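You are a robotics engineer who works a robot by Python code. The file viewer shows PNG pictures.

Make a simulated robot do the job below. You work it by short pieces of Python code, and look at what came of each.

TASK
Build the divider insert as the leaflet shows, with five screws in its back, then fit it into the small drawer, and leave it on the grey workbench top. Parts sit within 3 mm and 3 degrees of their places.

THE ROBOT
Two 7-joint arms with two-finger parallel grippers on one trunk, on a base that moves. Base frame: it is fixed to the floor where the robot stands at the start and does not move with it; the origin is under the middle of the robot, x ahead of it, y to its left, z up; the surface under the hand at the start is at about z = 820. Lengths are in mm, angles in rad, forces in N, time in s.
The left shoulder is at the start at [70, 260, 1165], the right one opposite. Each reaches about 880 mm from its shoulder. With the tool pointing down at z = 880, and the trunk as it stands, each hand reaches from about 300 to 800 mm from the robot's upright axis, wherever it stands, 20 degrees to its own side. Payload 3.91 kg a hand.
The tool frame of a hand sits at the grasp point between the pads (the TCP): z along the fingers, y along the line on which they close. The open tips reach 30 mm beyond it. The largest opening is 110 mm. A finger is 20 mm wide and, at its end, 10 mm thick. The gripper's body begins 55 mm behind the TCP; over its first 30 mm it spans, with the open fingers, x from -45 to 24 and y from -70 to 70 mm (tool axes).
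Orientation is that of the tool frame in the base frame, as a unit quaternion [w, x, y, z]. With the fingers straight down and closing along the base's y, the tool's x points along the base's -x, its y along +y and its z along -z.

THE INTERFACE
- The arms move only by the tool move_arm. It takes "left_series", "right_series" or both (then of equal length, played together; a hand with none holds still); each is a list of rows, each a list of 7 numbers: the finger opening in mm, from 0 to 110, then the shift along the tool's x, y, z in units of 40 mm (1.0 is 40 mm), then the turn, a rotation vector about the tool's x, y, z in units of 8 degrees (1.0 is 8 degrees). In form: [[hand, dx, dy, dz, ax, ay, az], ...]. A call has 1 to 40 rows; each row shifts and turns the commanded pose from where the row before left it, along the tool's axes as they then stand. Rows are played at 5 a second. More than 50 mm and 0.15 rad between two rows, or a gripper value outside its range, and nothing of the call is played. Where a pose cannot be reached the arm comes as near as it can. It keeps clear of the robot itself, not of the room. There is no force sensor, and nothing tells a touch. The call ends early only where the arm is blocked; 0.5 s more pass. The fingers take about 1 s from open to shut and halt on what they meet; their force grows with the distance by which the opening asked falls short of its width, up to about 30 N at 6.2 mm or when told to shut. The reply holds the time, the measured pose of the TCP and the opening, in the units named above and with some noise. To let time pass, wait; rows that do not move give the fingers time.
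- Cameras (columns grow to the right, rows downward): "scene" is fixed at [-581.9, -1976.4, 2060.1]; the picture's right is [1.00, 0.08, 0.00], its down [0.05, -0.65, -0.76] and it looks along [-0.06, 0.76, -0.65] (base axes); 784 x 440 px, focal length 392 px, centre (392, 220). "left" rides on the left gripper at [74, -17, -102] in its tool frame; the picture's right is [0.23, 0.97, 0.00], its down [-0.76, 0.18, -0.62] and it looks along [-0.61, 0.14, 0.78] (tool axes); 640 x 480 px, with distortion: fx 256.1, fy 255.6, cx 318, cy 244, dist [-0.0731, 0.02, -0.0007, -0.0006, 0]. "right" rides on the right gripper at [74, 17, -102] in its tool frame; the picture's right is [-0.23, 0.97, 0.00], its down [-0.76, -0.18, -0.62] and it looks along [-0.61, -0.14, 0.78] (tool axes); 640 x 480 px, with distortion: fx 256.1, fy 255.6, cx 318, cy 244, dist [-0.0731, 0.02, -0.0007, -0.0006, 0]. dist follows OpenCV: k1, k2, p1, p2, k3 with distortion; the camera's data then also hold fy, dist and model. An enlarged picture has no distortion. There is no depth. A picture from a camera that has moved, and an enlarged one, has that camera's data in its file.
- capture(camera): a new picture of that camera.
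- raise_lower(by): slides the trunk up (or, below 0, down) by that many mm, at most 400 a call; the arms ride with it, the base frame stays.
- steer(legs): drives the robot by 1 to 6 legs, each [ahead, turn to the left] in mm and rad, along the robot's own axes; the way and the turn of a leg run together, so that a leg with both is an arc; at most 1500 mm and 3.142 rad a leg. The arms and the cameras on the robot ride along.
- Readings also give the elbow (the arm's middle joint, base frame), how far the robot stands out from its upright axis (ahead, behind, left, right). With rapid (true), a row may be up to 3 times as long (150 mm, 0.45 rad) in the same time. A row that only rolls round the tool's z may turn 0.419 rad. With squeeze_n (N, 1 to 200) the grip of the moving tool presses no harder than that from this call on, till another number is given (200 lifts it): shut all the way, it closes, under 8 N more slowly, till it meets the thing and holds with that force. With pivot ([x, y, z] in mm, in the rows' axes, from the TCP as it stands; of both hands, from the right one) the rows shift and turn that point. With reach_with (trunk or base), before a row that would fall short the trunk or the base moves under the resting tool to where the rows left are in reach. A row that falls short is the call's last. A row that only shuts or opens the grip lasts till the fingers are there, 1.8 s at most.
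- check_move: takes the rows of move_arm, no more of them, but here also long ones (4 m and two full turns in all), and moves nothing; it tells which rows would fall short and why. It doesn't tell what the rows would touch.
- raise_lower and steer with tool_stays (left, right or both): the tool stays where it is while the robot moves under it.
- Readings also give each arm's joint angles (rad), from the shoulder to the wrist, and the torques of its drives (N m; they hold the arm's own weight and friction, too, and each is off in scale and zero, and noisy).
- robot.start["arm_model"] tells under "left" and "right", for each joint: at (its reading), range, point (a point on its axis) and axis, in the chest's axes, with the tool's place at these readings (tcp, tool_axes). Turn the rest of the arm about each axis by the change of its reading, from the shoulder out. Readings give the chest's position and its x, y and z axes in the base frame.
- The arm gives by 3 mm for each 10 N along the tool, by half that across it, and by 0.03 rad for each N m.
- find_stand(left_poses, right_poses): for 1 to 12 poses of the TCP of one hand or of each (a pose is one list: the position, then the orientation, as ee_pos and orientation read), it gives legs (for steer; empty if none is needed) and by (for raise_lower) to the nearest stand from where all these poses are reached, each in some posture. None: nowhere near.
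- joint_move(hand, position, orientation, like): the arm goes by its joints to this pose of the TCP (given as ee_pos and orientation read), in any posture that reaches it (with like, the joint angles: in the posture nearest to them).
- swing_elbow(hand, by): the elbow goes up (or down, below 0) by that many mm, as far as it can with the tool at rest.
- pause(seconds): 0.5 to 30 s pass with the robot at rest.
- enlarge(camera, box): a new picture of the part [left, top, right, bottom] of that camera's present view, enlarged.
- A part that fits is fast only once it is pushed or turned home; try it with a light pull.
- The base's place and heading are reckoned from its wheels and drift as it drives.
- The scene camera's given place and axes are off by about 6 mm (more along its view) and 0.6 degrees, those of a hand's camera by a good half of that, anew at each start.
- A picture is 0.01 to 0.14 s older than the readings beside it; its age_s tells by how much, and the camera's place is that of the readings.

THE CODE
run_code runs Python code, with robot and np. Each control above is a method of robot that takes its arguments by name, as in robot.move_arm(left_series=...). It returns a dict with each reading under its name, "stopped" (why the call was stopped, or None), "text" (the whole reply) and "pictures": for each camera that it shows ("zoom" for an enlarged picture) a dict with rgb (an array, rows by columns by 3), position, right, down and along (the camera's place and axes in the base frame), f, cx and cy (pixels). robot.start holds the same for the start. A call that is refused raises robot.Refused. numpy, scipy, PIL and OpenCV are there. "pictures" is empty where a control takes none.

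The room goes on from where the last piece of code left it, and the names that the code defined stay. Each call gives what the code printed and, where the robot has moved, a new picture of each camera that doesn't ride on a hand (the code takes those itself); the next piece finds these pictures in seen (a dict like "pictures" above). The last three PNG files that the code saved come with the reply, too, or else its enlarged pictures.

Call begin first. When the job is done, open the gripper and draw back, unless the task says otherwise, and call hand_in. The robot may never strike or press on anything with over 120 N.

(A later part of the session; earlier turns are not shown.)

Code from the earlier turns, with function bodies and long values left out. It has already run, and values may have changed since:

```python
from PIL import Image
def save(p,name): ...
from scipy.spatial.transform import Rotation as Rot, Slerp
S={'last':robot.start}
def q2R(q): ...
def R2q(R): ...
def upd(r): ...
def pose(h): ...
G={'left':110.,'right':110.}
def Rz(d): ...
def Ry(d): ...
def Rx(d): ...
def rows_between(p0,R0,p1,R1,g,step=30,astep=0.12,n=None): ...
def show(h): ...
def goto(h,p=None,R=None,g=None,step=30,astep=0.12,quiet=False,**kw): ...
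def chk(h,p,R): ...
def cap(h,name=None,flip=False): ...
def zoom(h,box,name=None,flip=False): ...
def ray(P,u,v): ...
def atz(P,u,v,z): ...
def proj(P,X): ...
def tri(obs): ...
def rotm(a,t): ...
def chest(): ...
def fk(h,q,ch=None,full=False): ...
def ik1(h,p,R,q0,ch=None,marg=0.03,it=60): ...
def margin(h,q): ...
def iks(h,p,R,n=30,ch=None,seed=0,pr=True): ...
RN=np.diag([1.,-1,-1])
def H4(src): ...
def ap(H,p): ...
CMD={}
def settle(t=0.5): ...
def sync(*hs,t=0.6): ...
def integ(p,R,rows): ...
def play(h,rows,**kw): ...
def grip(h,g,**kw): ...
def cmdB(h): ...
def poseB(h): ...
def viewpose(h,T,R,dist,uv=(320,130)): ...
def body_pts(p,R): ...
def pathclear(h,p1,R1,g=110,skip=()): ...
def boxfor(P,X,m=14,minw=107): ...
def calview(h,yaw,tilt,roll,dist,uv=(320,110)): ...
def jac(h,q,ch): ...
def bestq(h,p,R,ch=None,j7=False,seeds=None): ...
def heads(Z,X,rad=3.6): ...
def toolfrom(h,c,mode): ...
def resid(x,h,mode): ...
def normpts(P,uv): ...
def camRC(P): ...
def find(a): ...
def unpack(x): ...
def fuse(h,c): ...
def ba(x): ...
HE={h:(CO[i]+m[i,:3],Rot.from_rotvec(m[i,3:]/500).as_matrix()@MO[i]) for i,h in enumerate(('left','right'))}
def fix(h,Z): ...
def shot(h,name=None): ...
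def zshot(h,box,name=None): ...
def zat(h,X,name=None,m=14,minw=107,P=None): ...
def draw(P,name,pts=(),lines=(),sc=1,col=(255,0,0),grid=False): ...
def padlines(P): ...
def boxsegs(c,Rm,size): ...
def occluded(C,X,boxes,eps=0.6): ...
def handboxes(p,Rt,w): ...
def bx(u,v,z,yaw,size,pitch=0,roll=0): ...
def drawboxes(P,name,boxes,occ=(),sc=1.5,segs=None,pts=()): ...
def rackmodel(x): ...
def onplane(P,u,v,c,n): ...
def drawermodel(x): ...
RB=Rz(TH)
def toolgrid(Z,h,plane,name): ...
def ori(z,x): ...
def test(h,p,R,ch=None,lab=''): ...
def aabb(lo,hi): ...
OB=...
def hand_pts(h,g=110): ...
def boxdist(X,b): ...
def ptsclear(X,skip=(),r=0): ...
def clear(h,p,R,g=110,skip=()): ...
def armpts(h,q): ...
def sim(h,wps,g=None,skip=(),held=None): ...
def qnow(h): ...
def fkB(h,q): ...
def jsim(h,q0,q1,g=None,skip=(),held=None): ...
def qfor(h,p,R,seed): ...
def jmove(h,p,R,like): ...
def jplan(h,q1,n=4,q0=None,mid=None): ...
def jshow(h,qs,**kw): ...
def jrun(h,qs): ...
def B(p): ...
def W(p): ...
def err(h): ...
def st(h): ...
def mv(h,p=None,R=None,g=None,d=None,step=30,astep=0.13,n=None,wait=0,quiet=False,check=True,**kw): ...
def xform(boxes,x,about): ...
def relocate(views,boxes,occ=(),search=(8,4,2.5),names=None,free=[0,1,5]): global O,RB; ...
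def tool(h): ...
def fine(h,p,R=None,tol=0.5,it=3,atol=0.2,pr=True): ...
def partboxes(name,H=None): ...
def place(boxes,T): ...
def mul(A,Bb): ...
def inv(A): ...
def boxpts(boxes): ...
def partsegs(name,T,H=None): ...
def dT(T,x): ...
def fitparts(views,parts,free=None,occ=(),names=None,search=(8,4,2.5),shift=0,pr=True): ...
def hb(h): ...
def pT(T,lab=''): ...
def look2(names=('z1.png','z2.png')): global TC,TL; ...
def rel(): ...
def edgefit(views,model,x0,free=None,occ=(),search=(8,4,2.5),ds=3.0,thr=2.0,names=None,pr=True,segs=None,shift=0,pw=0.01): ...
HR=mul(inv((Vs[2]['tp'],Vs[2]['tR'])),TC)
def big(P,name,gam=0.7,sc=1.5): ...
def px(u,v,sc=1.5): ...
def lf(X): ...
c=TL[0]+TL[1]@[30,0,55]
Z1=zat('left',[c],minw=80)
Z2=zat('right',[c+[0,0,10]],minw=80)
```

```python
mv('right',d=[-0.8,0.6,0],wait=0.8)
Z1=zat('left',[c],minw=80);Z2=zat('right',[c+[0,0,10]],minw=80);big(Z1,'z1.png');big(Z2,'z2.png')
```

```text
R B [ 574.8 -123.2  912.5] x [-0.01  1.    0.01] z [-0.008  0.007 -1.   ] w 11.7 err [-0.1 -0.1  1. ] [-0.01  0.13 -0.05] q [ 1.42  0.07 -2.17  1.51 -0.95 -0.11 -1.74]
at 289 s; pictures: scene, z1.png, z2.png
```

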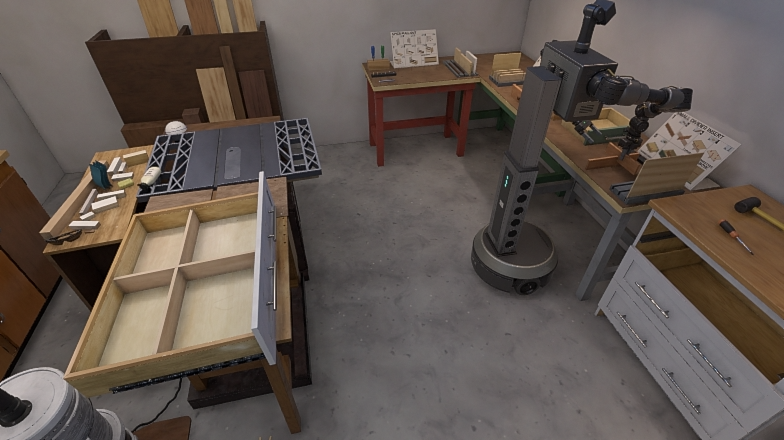

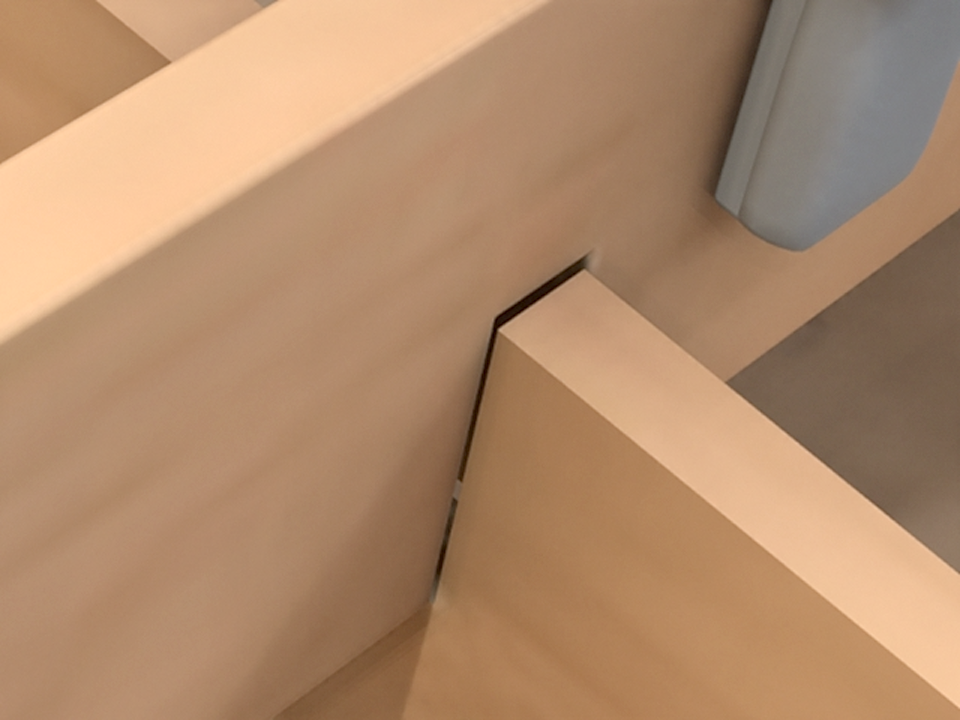

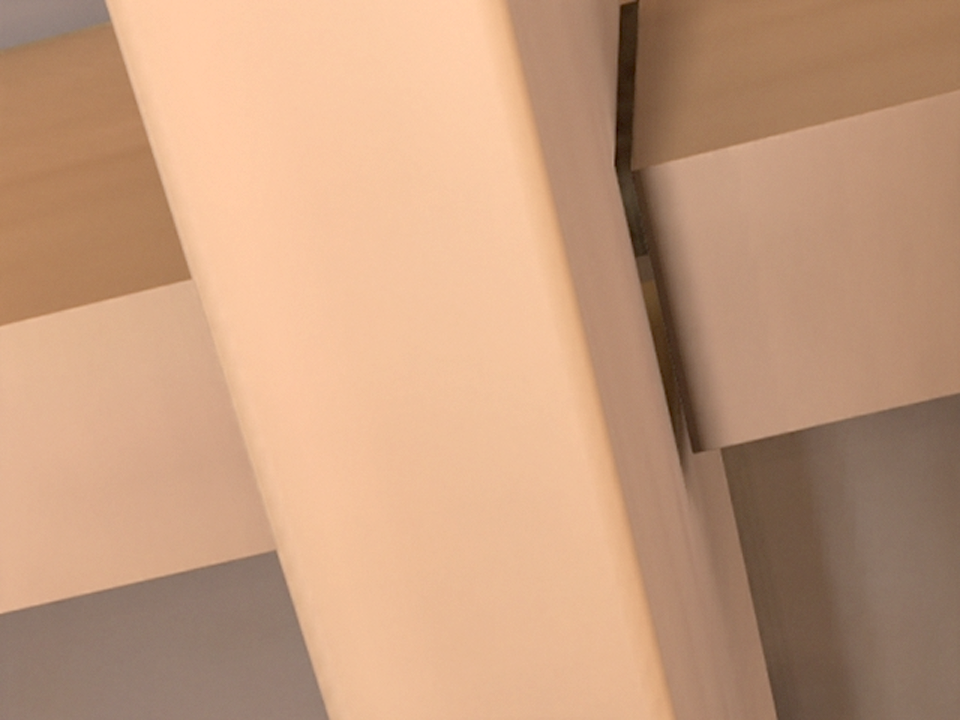

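```python
for dz in (-3,-3):
    mv('right',d=[0,0,dz],step=1.5,wait=0.6);print(tool('right')[0]-cmdB('right')[0])
Z1=zat('left',[c],minw=80);Z2=zat('right',[c+[0,0,10]],minw=80);big(Z1,'z1.png');big(Z2,'z2.png')
```

```text
R B [ 575.1 -121.9  910.7] x [-0.01  1.    0.01] z [-0.005  0.014 -1.   ] w 11.9 err [0.2 1.2 2.2] [ 0.38 -0.   -0.15] q [ 1.42  0.08 -2.17  1.51 -0.94 -0.11 -1.75]
[-0.769  0.184  2.849]
R B [ 574.8 -122.   911. ] x [-0.01  1.    0.02] z [-0.005  0.024 -1.   ] w 11.6 err [-0.2  1.1  5.5] [ 0.95 -0.   -0.06] q [ 1.42  0.08 -2.17  1.51 -0.93 -0.11 -1.75]
[-0.649  0.984  5.218]
at 292 s; pictures: scene, z1.png, z2.png
```

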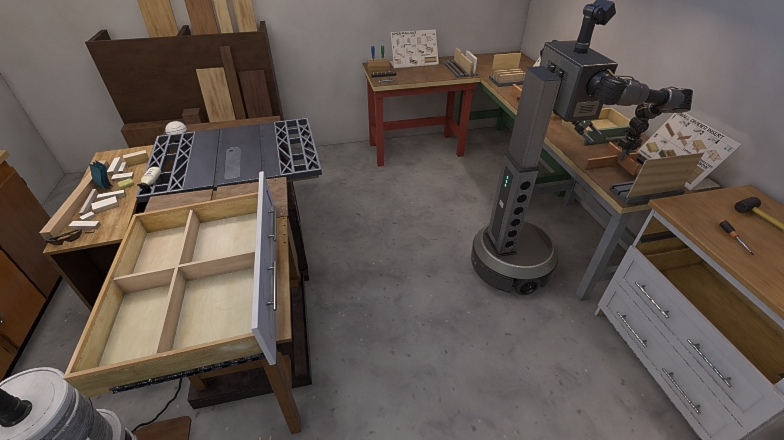

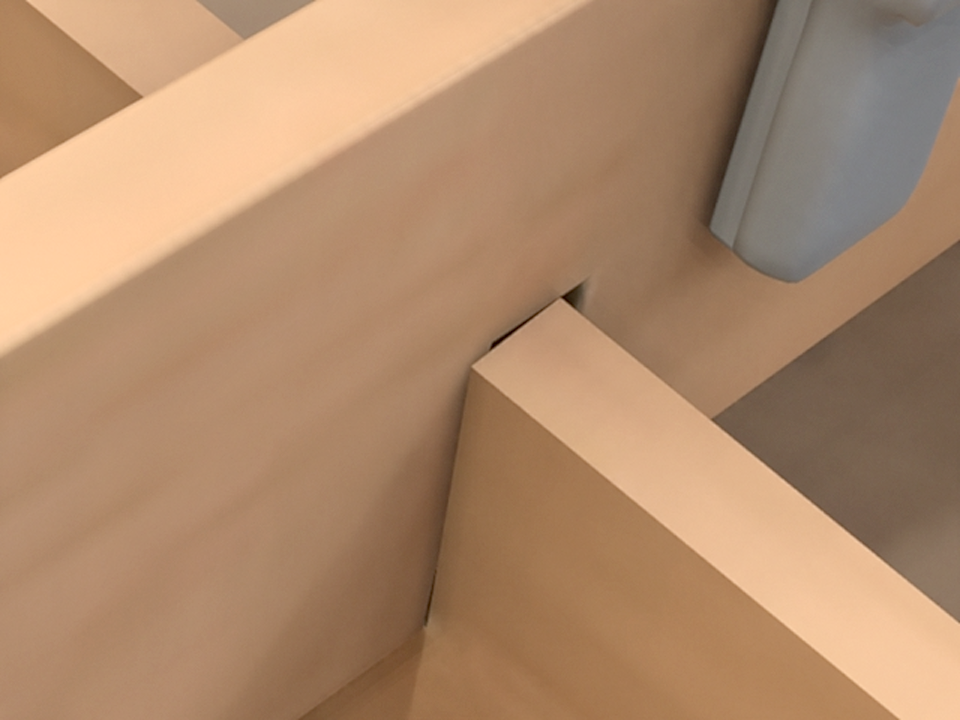

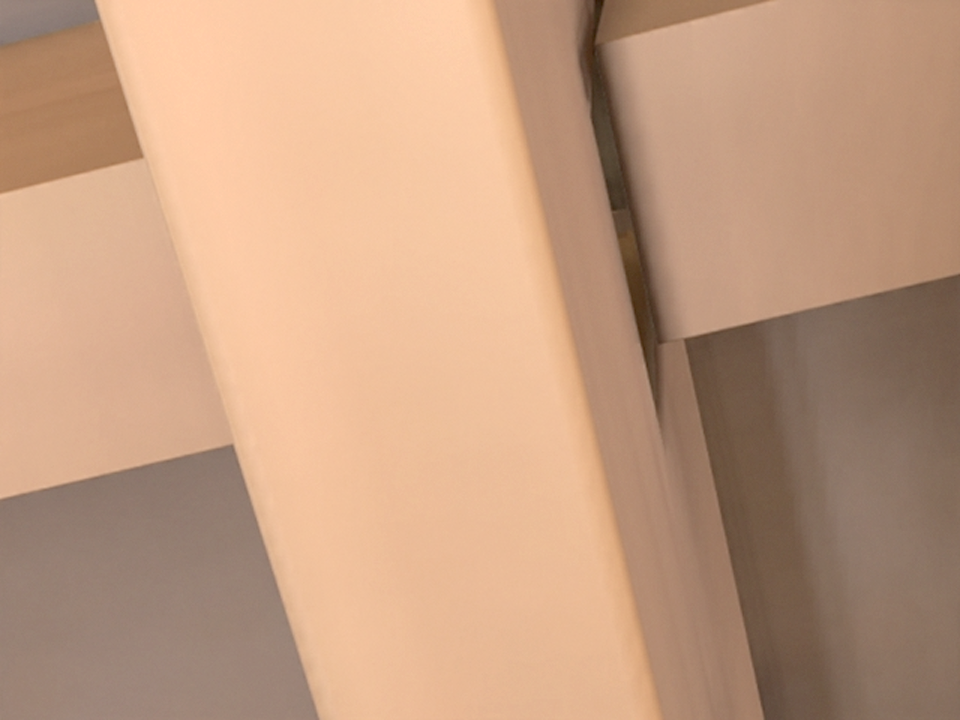

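```python
mv('right',d=[0,0,7],step=1.5,wait=0.8)
OB['load']=place(partboxes('cross'),mul(cmdB('right'),HR))
Rq=Rz(-38)@Ry(-58)@RN;pq=np.array([415,-89,1035])-Rq@HE['left'][0];print(pq)
sim('left',[([440,-20,975],Rz(-48)@Ry(-58)@RN),(pq,Rq)],g=60)
d=Rq@HE['left'][1];v=d.T@(c-[415,-89,1035]);print(318+256*v[0]/v[2],244+256*v[1]/v[2])
```

```text
R B [ 574.1 -122.5  912.5] x [-0.01  1.    0.01] z [-0.006  0.008 -1.   ] w 11.6 err [-0.9  0.6  0. ] [ 0.06  0.04 -0.06] q [ 1.42  0.07 -2.17  1.52 -0.95 -0.11 -1.74]
[ 439.751 -130.57   920.955]
[440. -20. 975.] hand (65.1, 'load') arm (153.4, 'drawer') load  other 88 q [ 0.54  0.54 -1.9   2.21  0.88 -0.83 -2.85] e 0
[ 440. -131.  921.] hand (16.8, 'long') arm (105.1, 'long') load  other 50 q [ 0.46  0.14 -1.95  1.79  1.16 -0.89 -2.88] e 0
every row is in reach
154.5899872225635 123.25236622936274
at 294 s; pictures: scene
```

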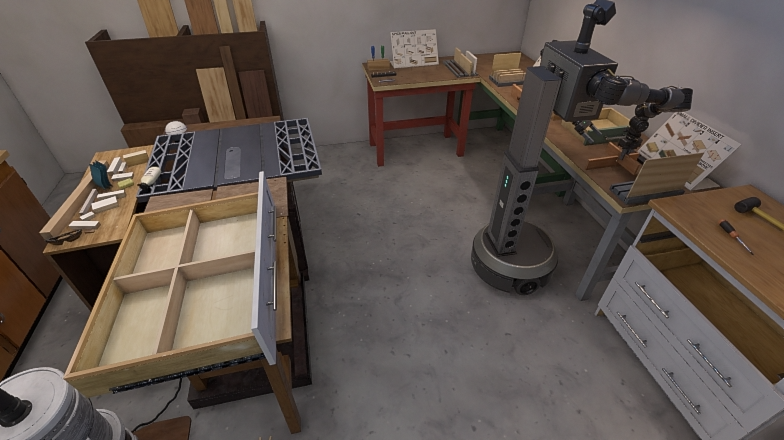

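```python
pq=np.array([412,-89,1052])-Rq@HE['left'][0]
mv('left',[440,-20,985],Rz(-48)@Ry(-58)@RN,g=20,step=20)
mv('left',pq,Rq,step=15,wait=1)
def lookj():
    global Z1,Z2
    Z1=zat('left',[c+[-6,0,-5]],minw=90);Z2=zat('right',[c+[0,0,10]],minw=80);big(Z1,'z1.png');big(Z2,'z2.png');print(Z1['position'])
lookj()
```

```text
L B [439.4 -22.  985.2] x [ 0.35 -0.39  0.85] z [ 0.566 -0.635 -0.526] w 20.0 err [-0.6 -2.   0.2] [-0.21 -0.2  -0.28] q [ 0.53  0.54 -1.87  2.25  0.89 -0.87 -2.9 ]
L B [ 435.6 -130.5  936. ] x [ 0.42 -0.32  0.85] z [ 0.668 -0.526 -0.527] w 20.0 err [-1.1  0.  -2. ] [-0.25 -0.08 -0.12] q [ 0.47  0.12 -1.96  1.85  1.25 -0.92 -2.98]
[ 411.176  -88.12  1050.154]
at 299 s; pictures: scene, z1.png, z2.png
```

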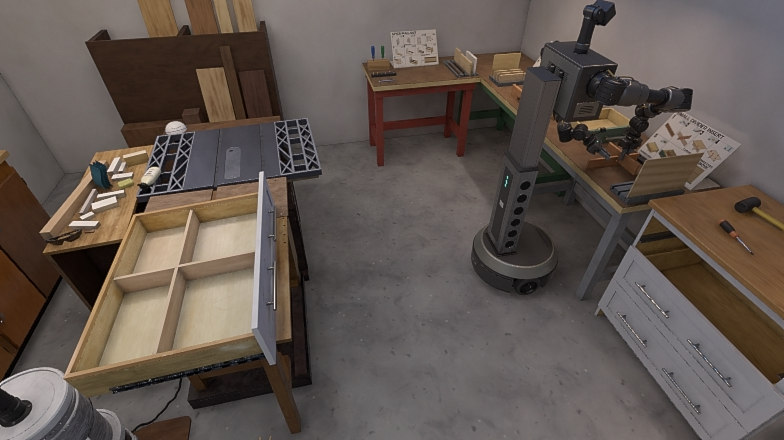

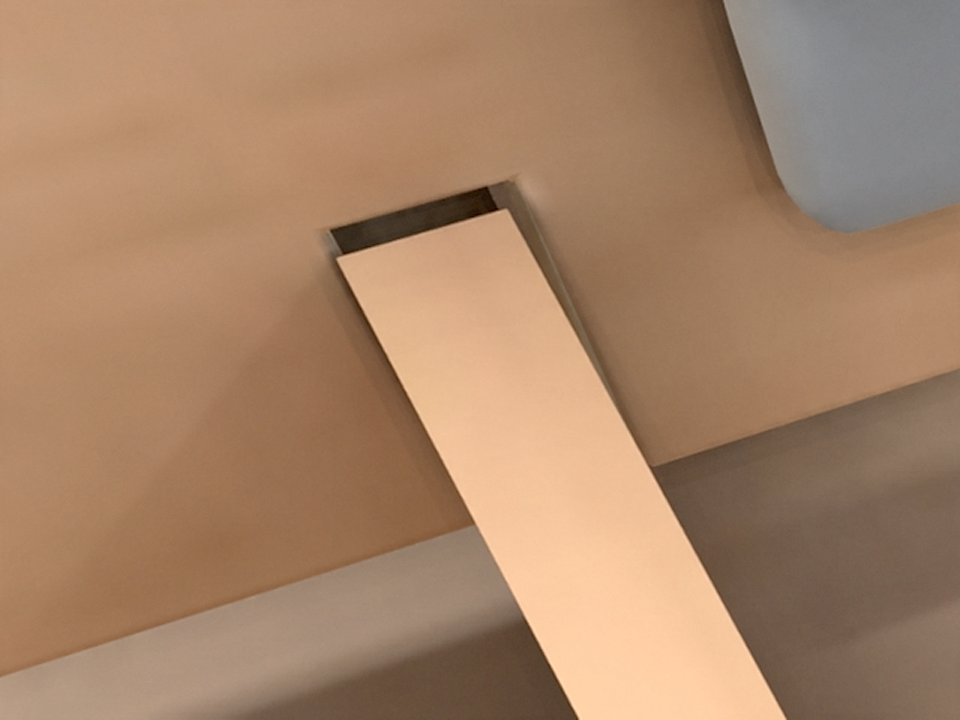

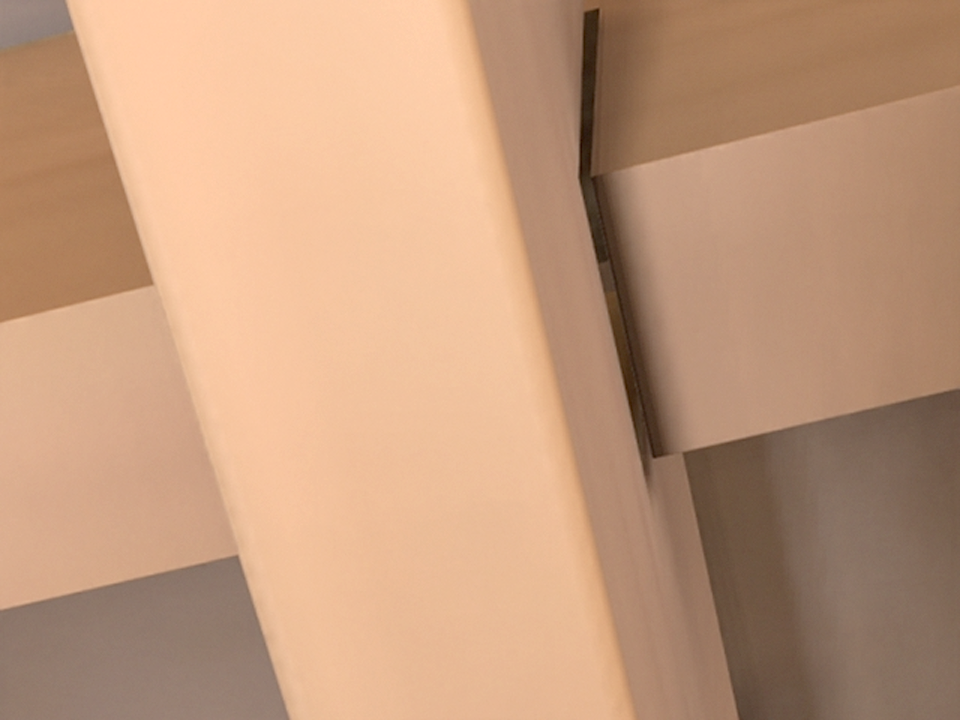

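```python
mv('right',d=[0,0.6,0],wait=0.8);lookj()
```

```text
R B [ 574.2 -122.7  912.8] x [-0.01  1.    0.01] z [-0.006  0.008 -1.   ] w 11.6 err [-0.7 -0.2  0.3] [ 0.06  0.04 -0.06] q [ 1.43  0.08 -2.16  1.52 -0.96 -0.11 -1.74]
[ 411.143  -88.055 1050.156]
at 300 s; pictures: scene, z1.png, z2.png
```

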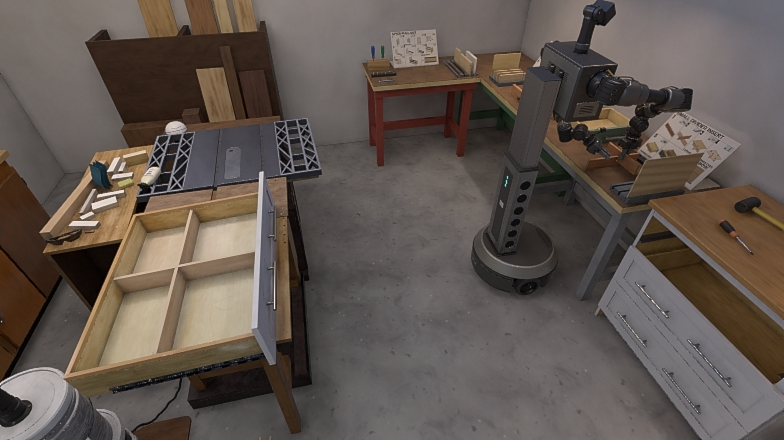

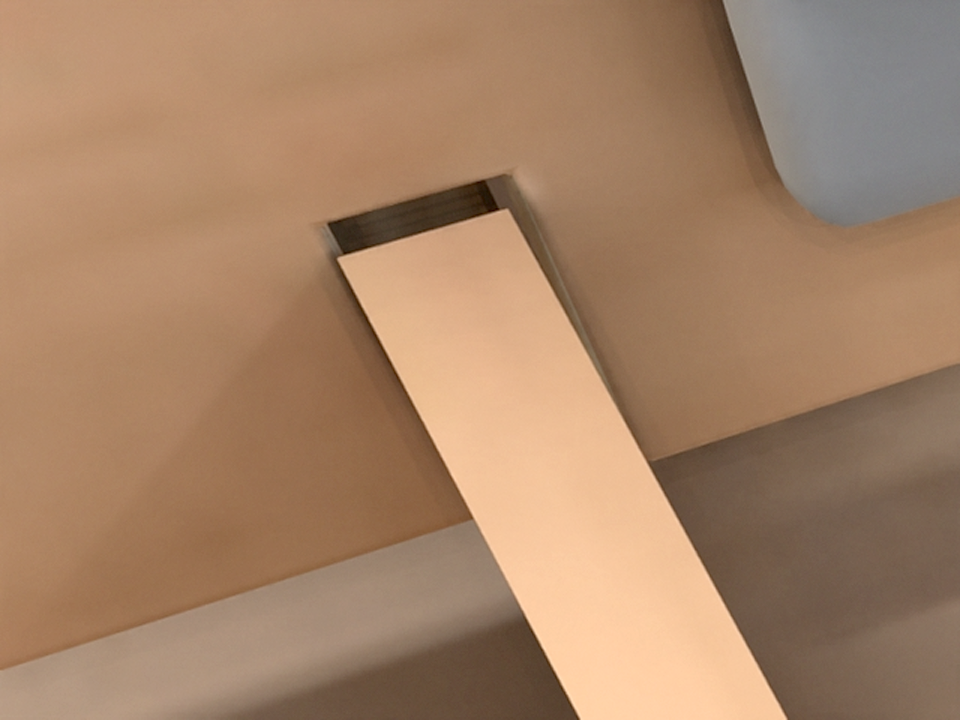

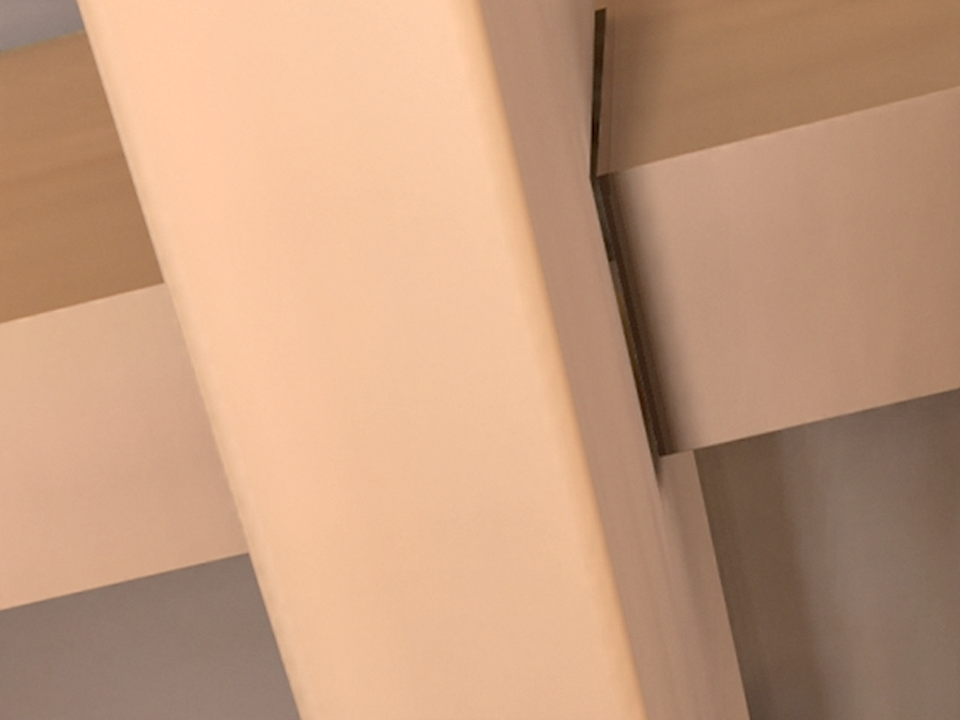

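```python
mv('right',d=[-0.1,0.6,0],wait=0.8);lookj()
```

```text
R B [ 573.9 -122.   913.9] x [-0.01  1.    0.01] z [-0.006  0.005 -1.   ] w 11.6 err [-0.9 -0.2  1.4] [-0.1   0.07 -0.05] q [ 1.43  0.07 -2.16  1.52 -0.96 -0.11 -1.73]
[ 411.128  -88.103 1050.156]
at 301 s; pictures: scene, z1.png, z2.png
```

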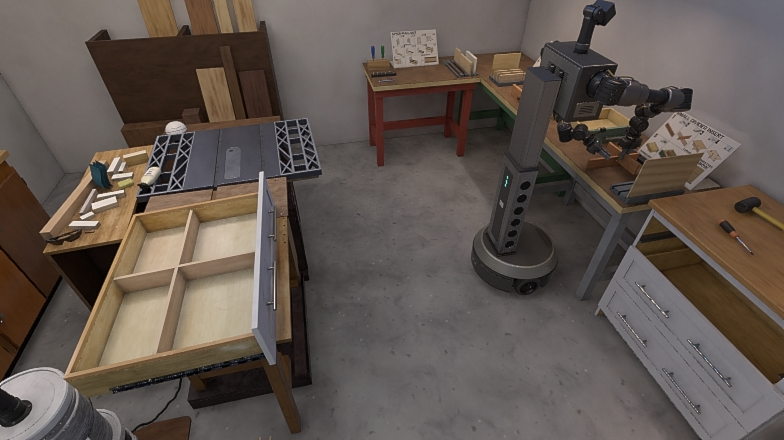

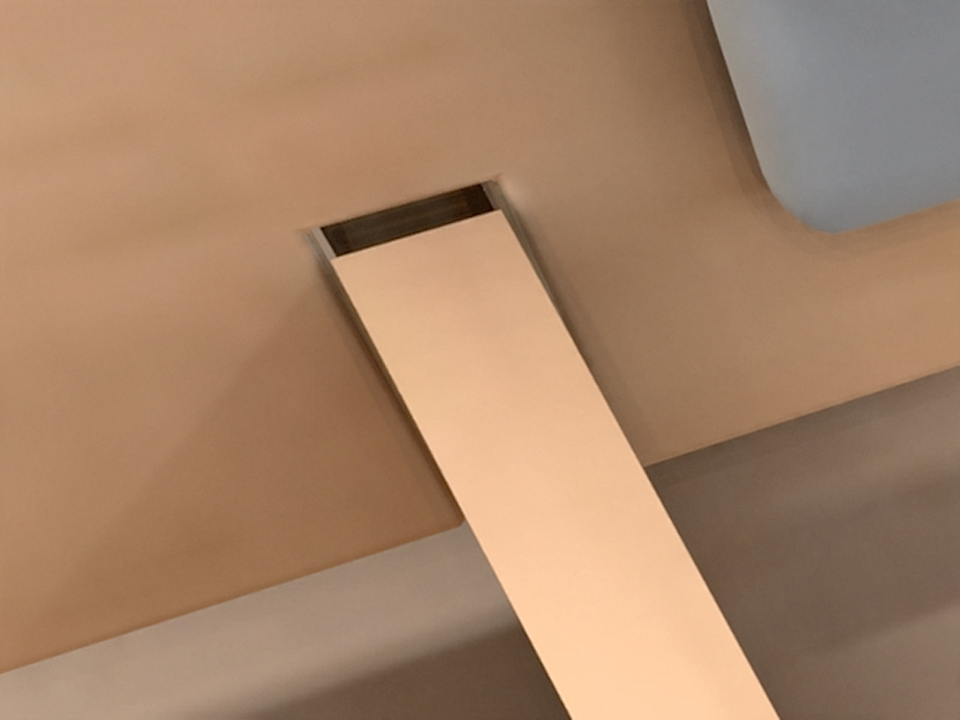

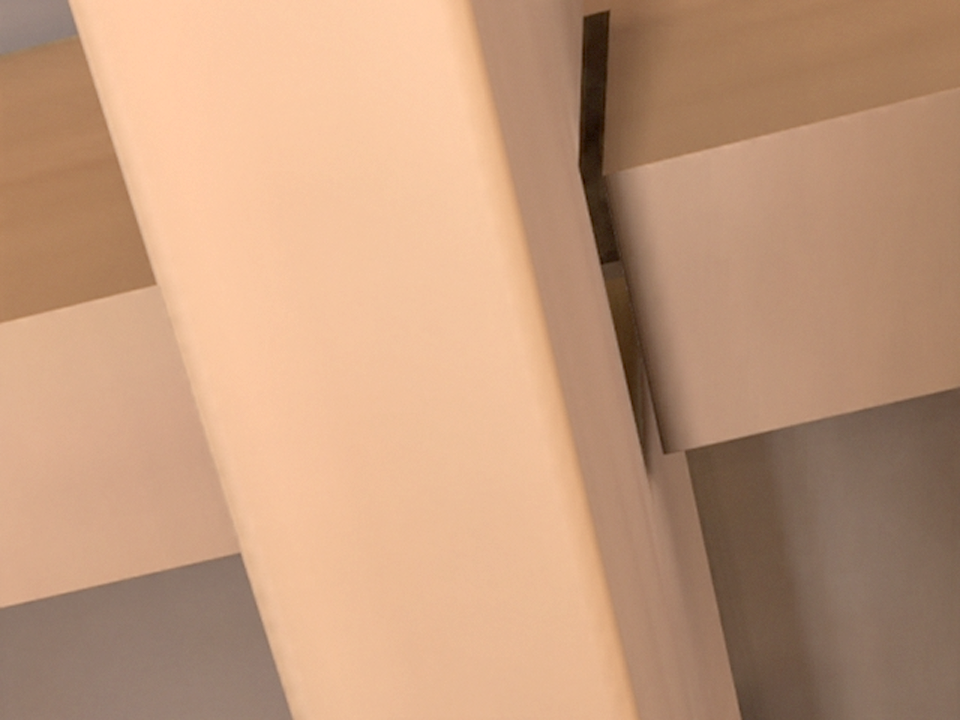

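```python
mv('right',d=[2.4,0,0],n=6,wait=0.5)
mv('right',d=[0,0,-4.5],n=6,wait=0.6);print(tool('right')[0]-cmdB('right')[0])
for i in range(3):
    mv('right',d=[-1.0,0,0],n=6,wait=0.5,quiet=True);e=tool('right')[0]-cmdB('right')[0];print(i,e,tool('right')[0])
    if e[2]<1.2: break
lookj()
```

```text
R B [ 576.5 -122.9  914.7] x [-0.01  1.    0.01] z [-0.006  0.008 -1.   ] w 11.6 err [-0.8 -1.1  2.2] [ 0.06  0.04 -0.06] q [ 1.43  0.07 -2.16  1.52 -0.96 -0.1  -1.74]
R B [ 575.5 -122.   912.6] x [-0.01  1.    0.01] z [-0.006  0.011 -1.   ] w 11.6 err [-1.7 -0.1  4.6] [ 0.22  0.02 -0.06] q [ 1.43  0.07 -2.16  1.51 -0.95 -0.1  -1.74]
[-1.546 -0.396  3.632]
0 [-0.646 -0.533  3.596] [ 575.587 -122.401  911.596]
1 [-1.188 -0.1    3.113] [ 574.044 -121.968  911.113]
2 [-1.185  0.068  3.612] [ 573.047 -121.8    911.612]
[ 410.992  -88.208 1050.213]
at 310 s; pictures: scene, z1.png, z2.png
```

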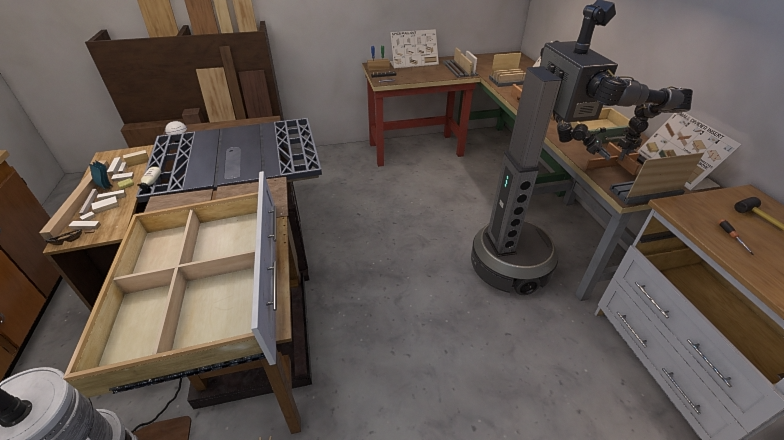

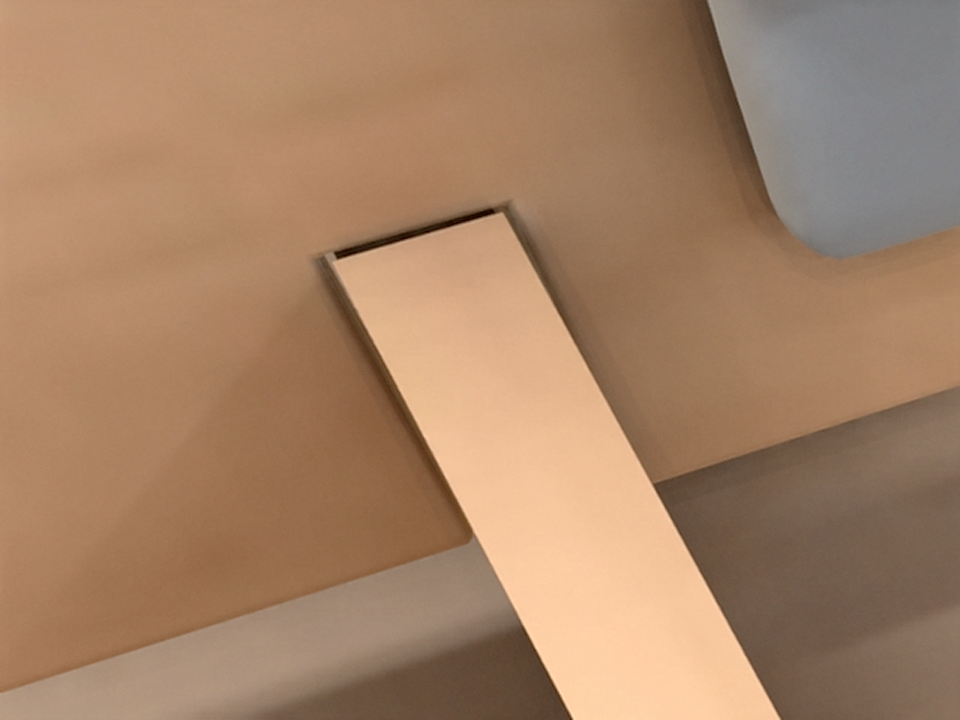

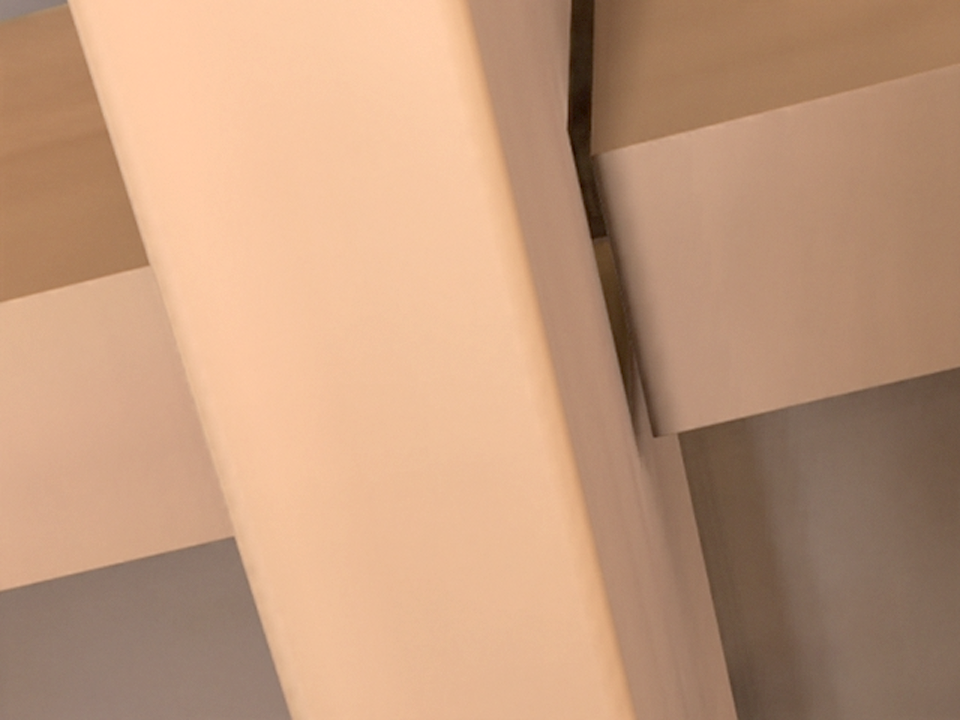

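```python
bL=boxfor(shot('left'),[c+[-6,0,-5]],14,90);bR=boxfor(shot('right'),[c+[0,0,10]],14,80)
def strip(tag):
    a=zshot('left',bL);b=zshot('right',bR);print(tag,b['tp'].round(1),(b['tp']-cmdB('right')[0]).round(1))
    f=lambda P:(255*(P['rgb']/np.percentile(P['rgb'],99.5)).clip(0,1)**0.7).astype(np.uint8)
    return np.vstack([f(a)[60:420,100:540],f(b)[:400,200:640]])
ims=[strip('loaded')]
mv('right',d=[0,0,4.5],n=4,wait=0.6,quiet=True);ims.append(strip('unloaded'))
mv('right',d=[4,0,0],n=8,wait=0.6,quiet=True);ims.append(strip('+4'))
Image.fromarray(np.hstack(ims)).save('t.png')
```

```text
loaded [ 573.  -121.8  911.6] [-1.2  0.1  3.6]
unloaded [ 572.2 -122.   914. ] [-2.  -0.1  1.5]
+4 [ 577.2 -122.7  912.9] [-1.1 -0.8  0.4]
at 314 s; pictures: scene, t.png
```

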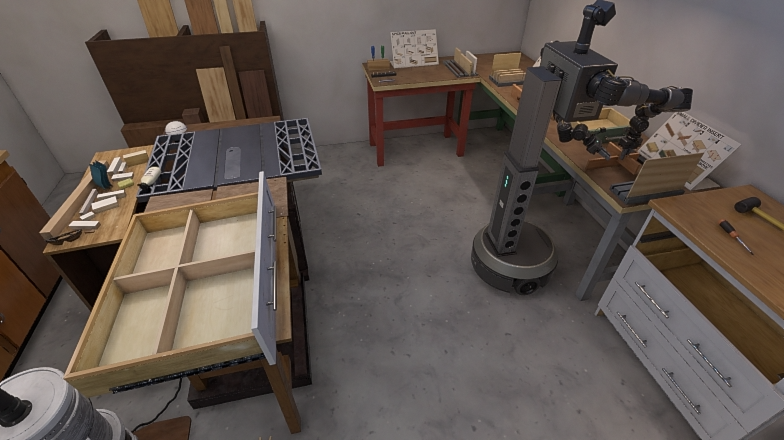

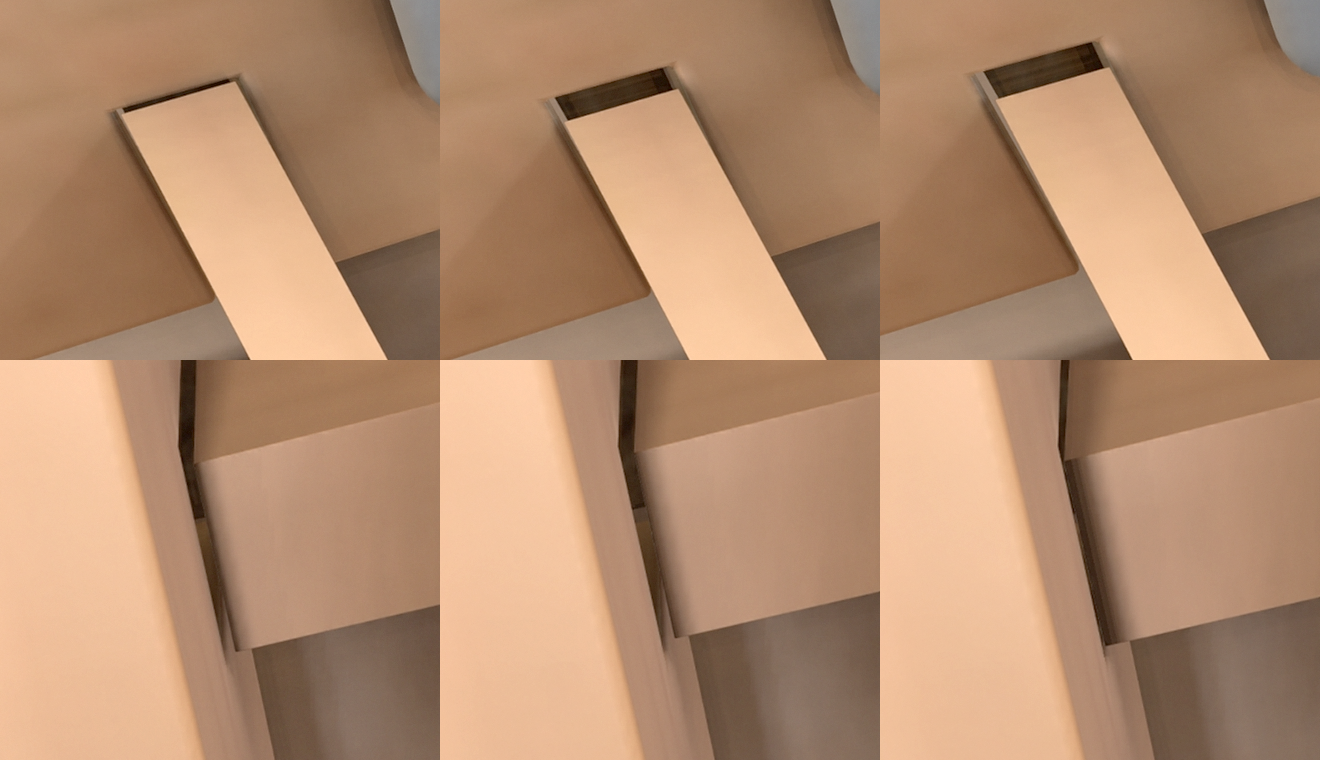

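```python
mv('right',d=[-0.4,0,0],R=Rx(-0.5)@cmdB('right')[1],wait=0.5,pivot=None) if False else mv('right',d=[-0.4,0.3,0],R=Rx(-0.5)@cmdB('right')[1],wait=0.5)
ims=[strip('start')];base=cmdB('right')[0];ok=False
for dv in (0,-0.35,0.35,-0.7,0.7,-1.0):
    mv('right',base+[0,dv,0],n=2,wait=0.5,quiet=True)
    mv('right',d=[0,0,-5],n=5,wait=0.6,quiet=True);z=tool('right')[0][2];print(dv,z)
    if z<909.6: ok=True;break
    mv('right',d=[0,0,5],n=3,quiet=True)
ims.append(strip('end'));Image.fromarray(np.hstack(ims)).save('t.png');print(ok)
```

```text
R B [ 576.5 -122.6  913.8] x [-0.01  1.    0.  ] z [-0.01  0.   -1.  ] w 11.6 err [-1.3 -1.1  1.3] [ 0.1   0.27 -0.05] q [ 1.43  0.06 -2.16  1.51 -0.96 -0.09 -1.74]
start [ 576.  -122.   913.6] [-1.8 -0.4  1.1]
0 910.9133789671455
-0.35 910.7553606431197
0.35 911.5682082111648
-0.7 911.2435407410474
0.7 911.572053184708
-1.0 910.538091147312
end [ 576.7 -121.8  913.5] [-1.1  0.8  1. ]
False
at 338 s; pictures: scene, t.png
```

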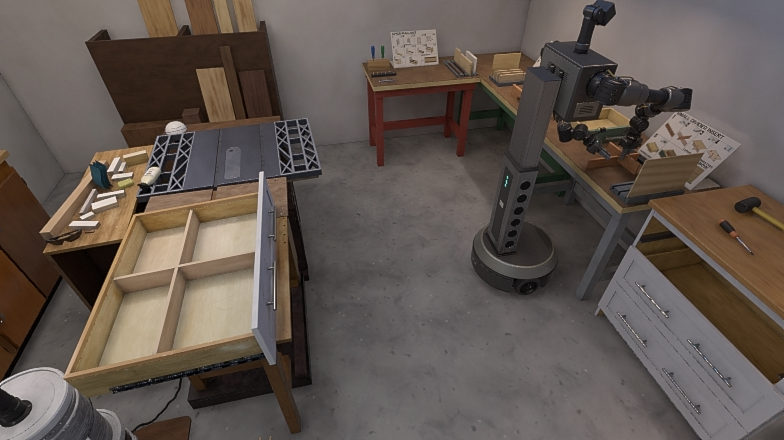

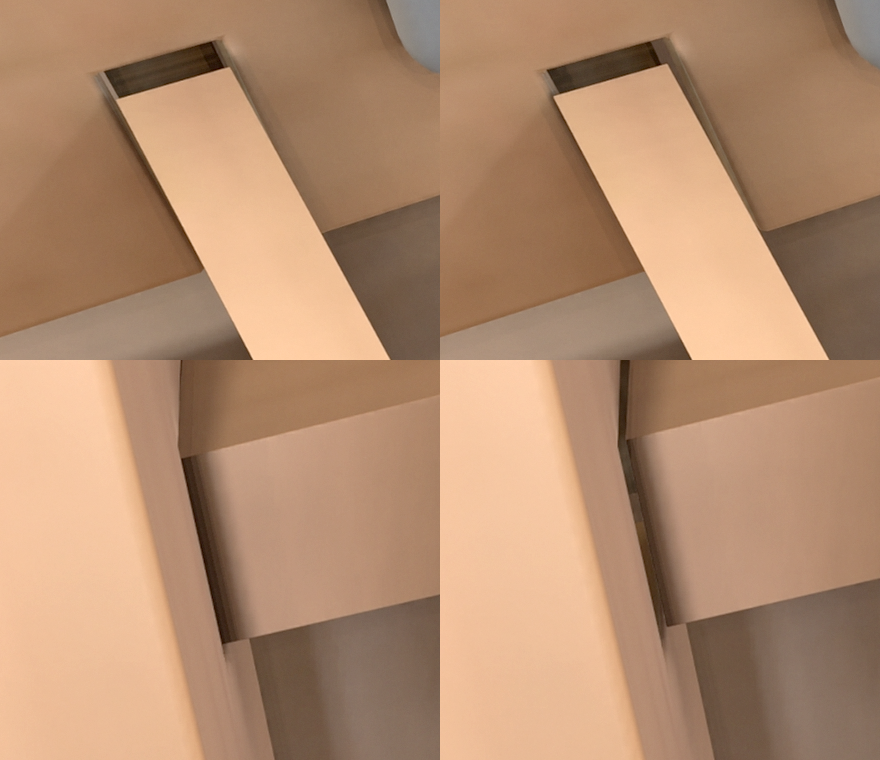

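```python
def about(h,piv,Rm,d=(0,0,0),n=8,wait=0.6,quiet=True):
    """turn by Rm (bench axes) about the bench point piv, and shift"""
    p0,R0=cmdB(h);rv=Rot.from_matrix(Rm).as_rotvec();rows=[];pc,Rc=CMD[h];piv=np.array(piv,float)
    for t in np.arange(1,n+1)/n:
        Rt=Rot.from_rotvec(rv*t).as_matrix();p1=W(piv+Rt@(p0-piv)+np.array(d)*t);R1=RB@Rt@R0
        rows+=rows_between(pc,Rc,p1,R1,G[h],n=1);pc,Rc=p1,R1
    r=play(h,rows)
    if r['stopped']: raise RuntimeError(r['stopped'])
    if wait: settle(wait)
    if not quiet: st(h)
def mouth():
    p,R=cmdB('right');return p+R@[35,0,59.5]
about('right',mouth(),Rx(7),d=[0,-0.6,0],quiet=False);ims=[strip('tilted')]
mv('right',d=[0,0,-2.3],n=4,wait=0.6,quiet=True);ims.append(strip('down'))
mv('right',d=[0,3.2,0],n=8,wait=0.6,quiet=True);ims.append(strip('push'))
Image.fromarray(np.hstack(ims)).save('t.png')
```

```text
R B [ 576.7 -129.1  908.7] x [-0.01  0.99  0.12] z [-0.007  0.119 -0.993] w 11.6 err [-1.2  1.1  0.9] [-0.04  0.11 -0.04] q [ 1.41  0.17 -2.14  1.56 -0.86 -0.12 -1.82]
tilted [ 576.4 -130.4  909.3] [-1.4 -0.3  1.5]
down [ 576.2 -131.1  907.4] [-1.7 -1.   1.9]
push [ 576.2 -127.3  906.4] [-1.6 -0.4  0.9]
at 345 s; pictures: scene, t.png
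```

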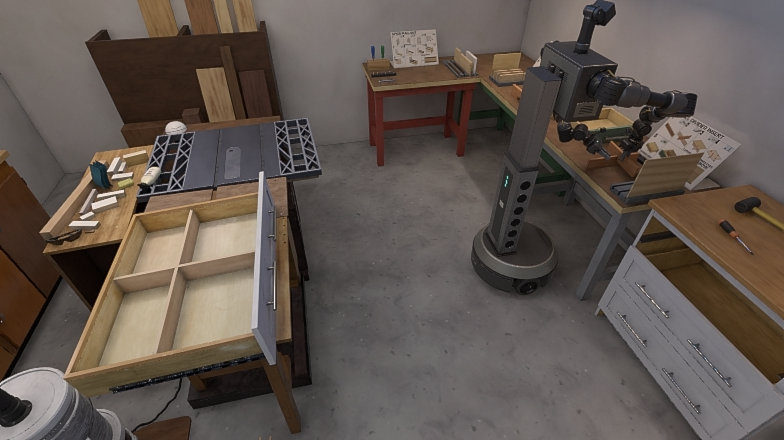

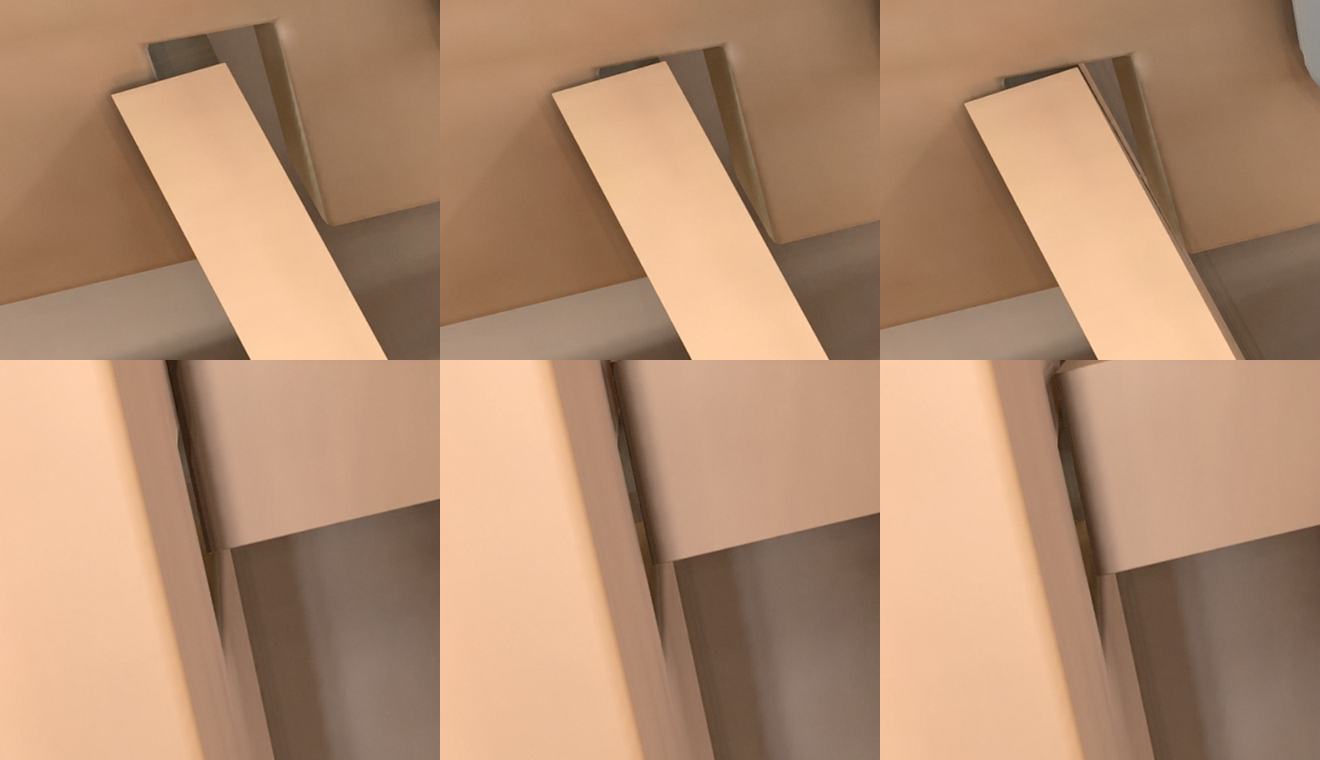

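```python
mv('right',d=[0,0,-2.5],n=4,wait=0.6,quiet=True);ims=[strip('down')]
about('right',mouth(),Rx(-4),d=[0,-0.8,-1.5]);ims.append(strip('half'))
about('right',mouth(),Rx(-3),d=[0,-0.6,-3]);ims.append(strip('level'))
Image.fromarray(np.hstack(ims)).save('t.png')
```

```text
down [ 577.  -128.1  905.8] [-0.8 -1.1  2.8]
half [ 575.3 -123.9  906.9] [-2.5 -0.1  2.6]
level [ 577.  -122.   904.9] [-0.9 -0.6  1.7]
at 352 s; pictures: scene, t.png
```

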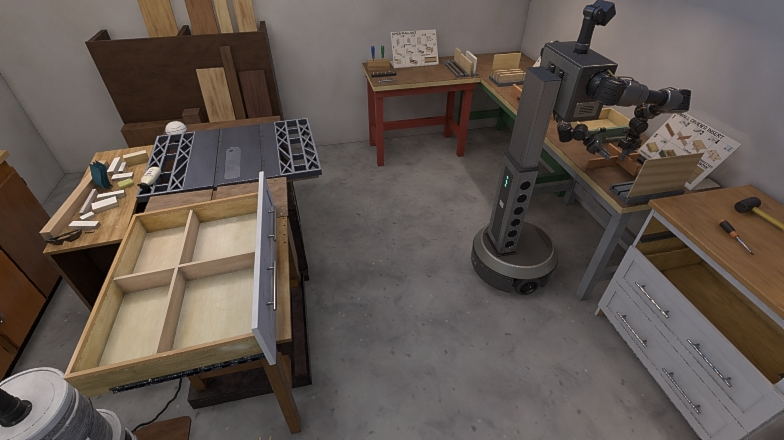

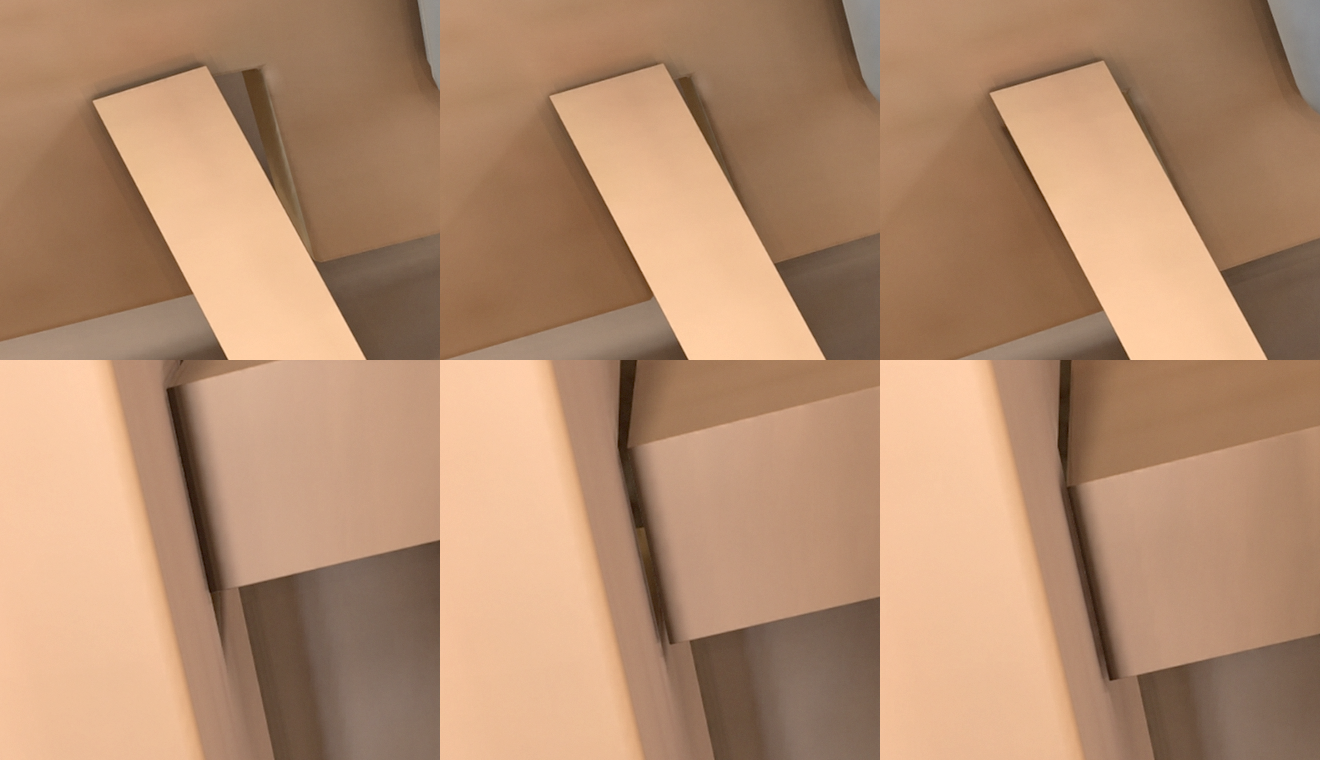

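```python
for dz in (-6,-6,-6,-4,-3):
    mv('right',d=[0,0,dz],step=1.5,wait=0.5,quiet=True);p=tool('right')[0];e=p-cmdB('right')[0];print(p.round(1),e.round(1),err('right')[1].round(2))
    if e[2]>5: break
Image.fromarray(strip('x')).save('t.png');V=shot('left','l.png')
```

```text
[ 576.  -121.8  900. ] [-1.9 -0.4  2.8] [-0.01  0.04  0.01]
[ 576.5 -121.9  893.4] [-1.4 -0.6  2.2] [-0.01  0.04  0.01]
[ 576.9 -121.7  888. ] [-0.9 -0.4  2.8] [-0.01  0.04  0.01]
[ 576.3 -121.   883.8] [-1.6  0.4  2.6] [-0.17  0.07  0.01]
[ 576.3 -122.1  881.9] [-1.5 -0.7  3.7] [-0.01  0.04  0.01]
x [ 576.3 -122.1  881.9] [-1.5 -0.7  3.7]
at 359 s; pictures: scene, t.png, l.png
```

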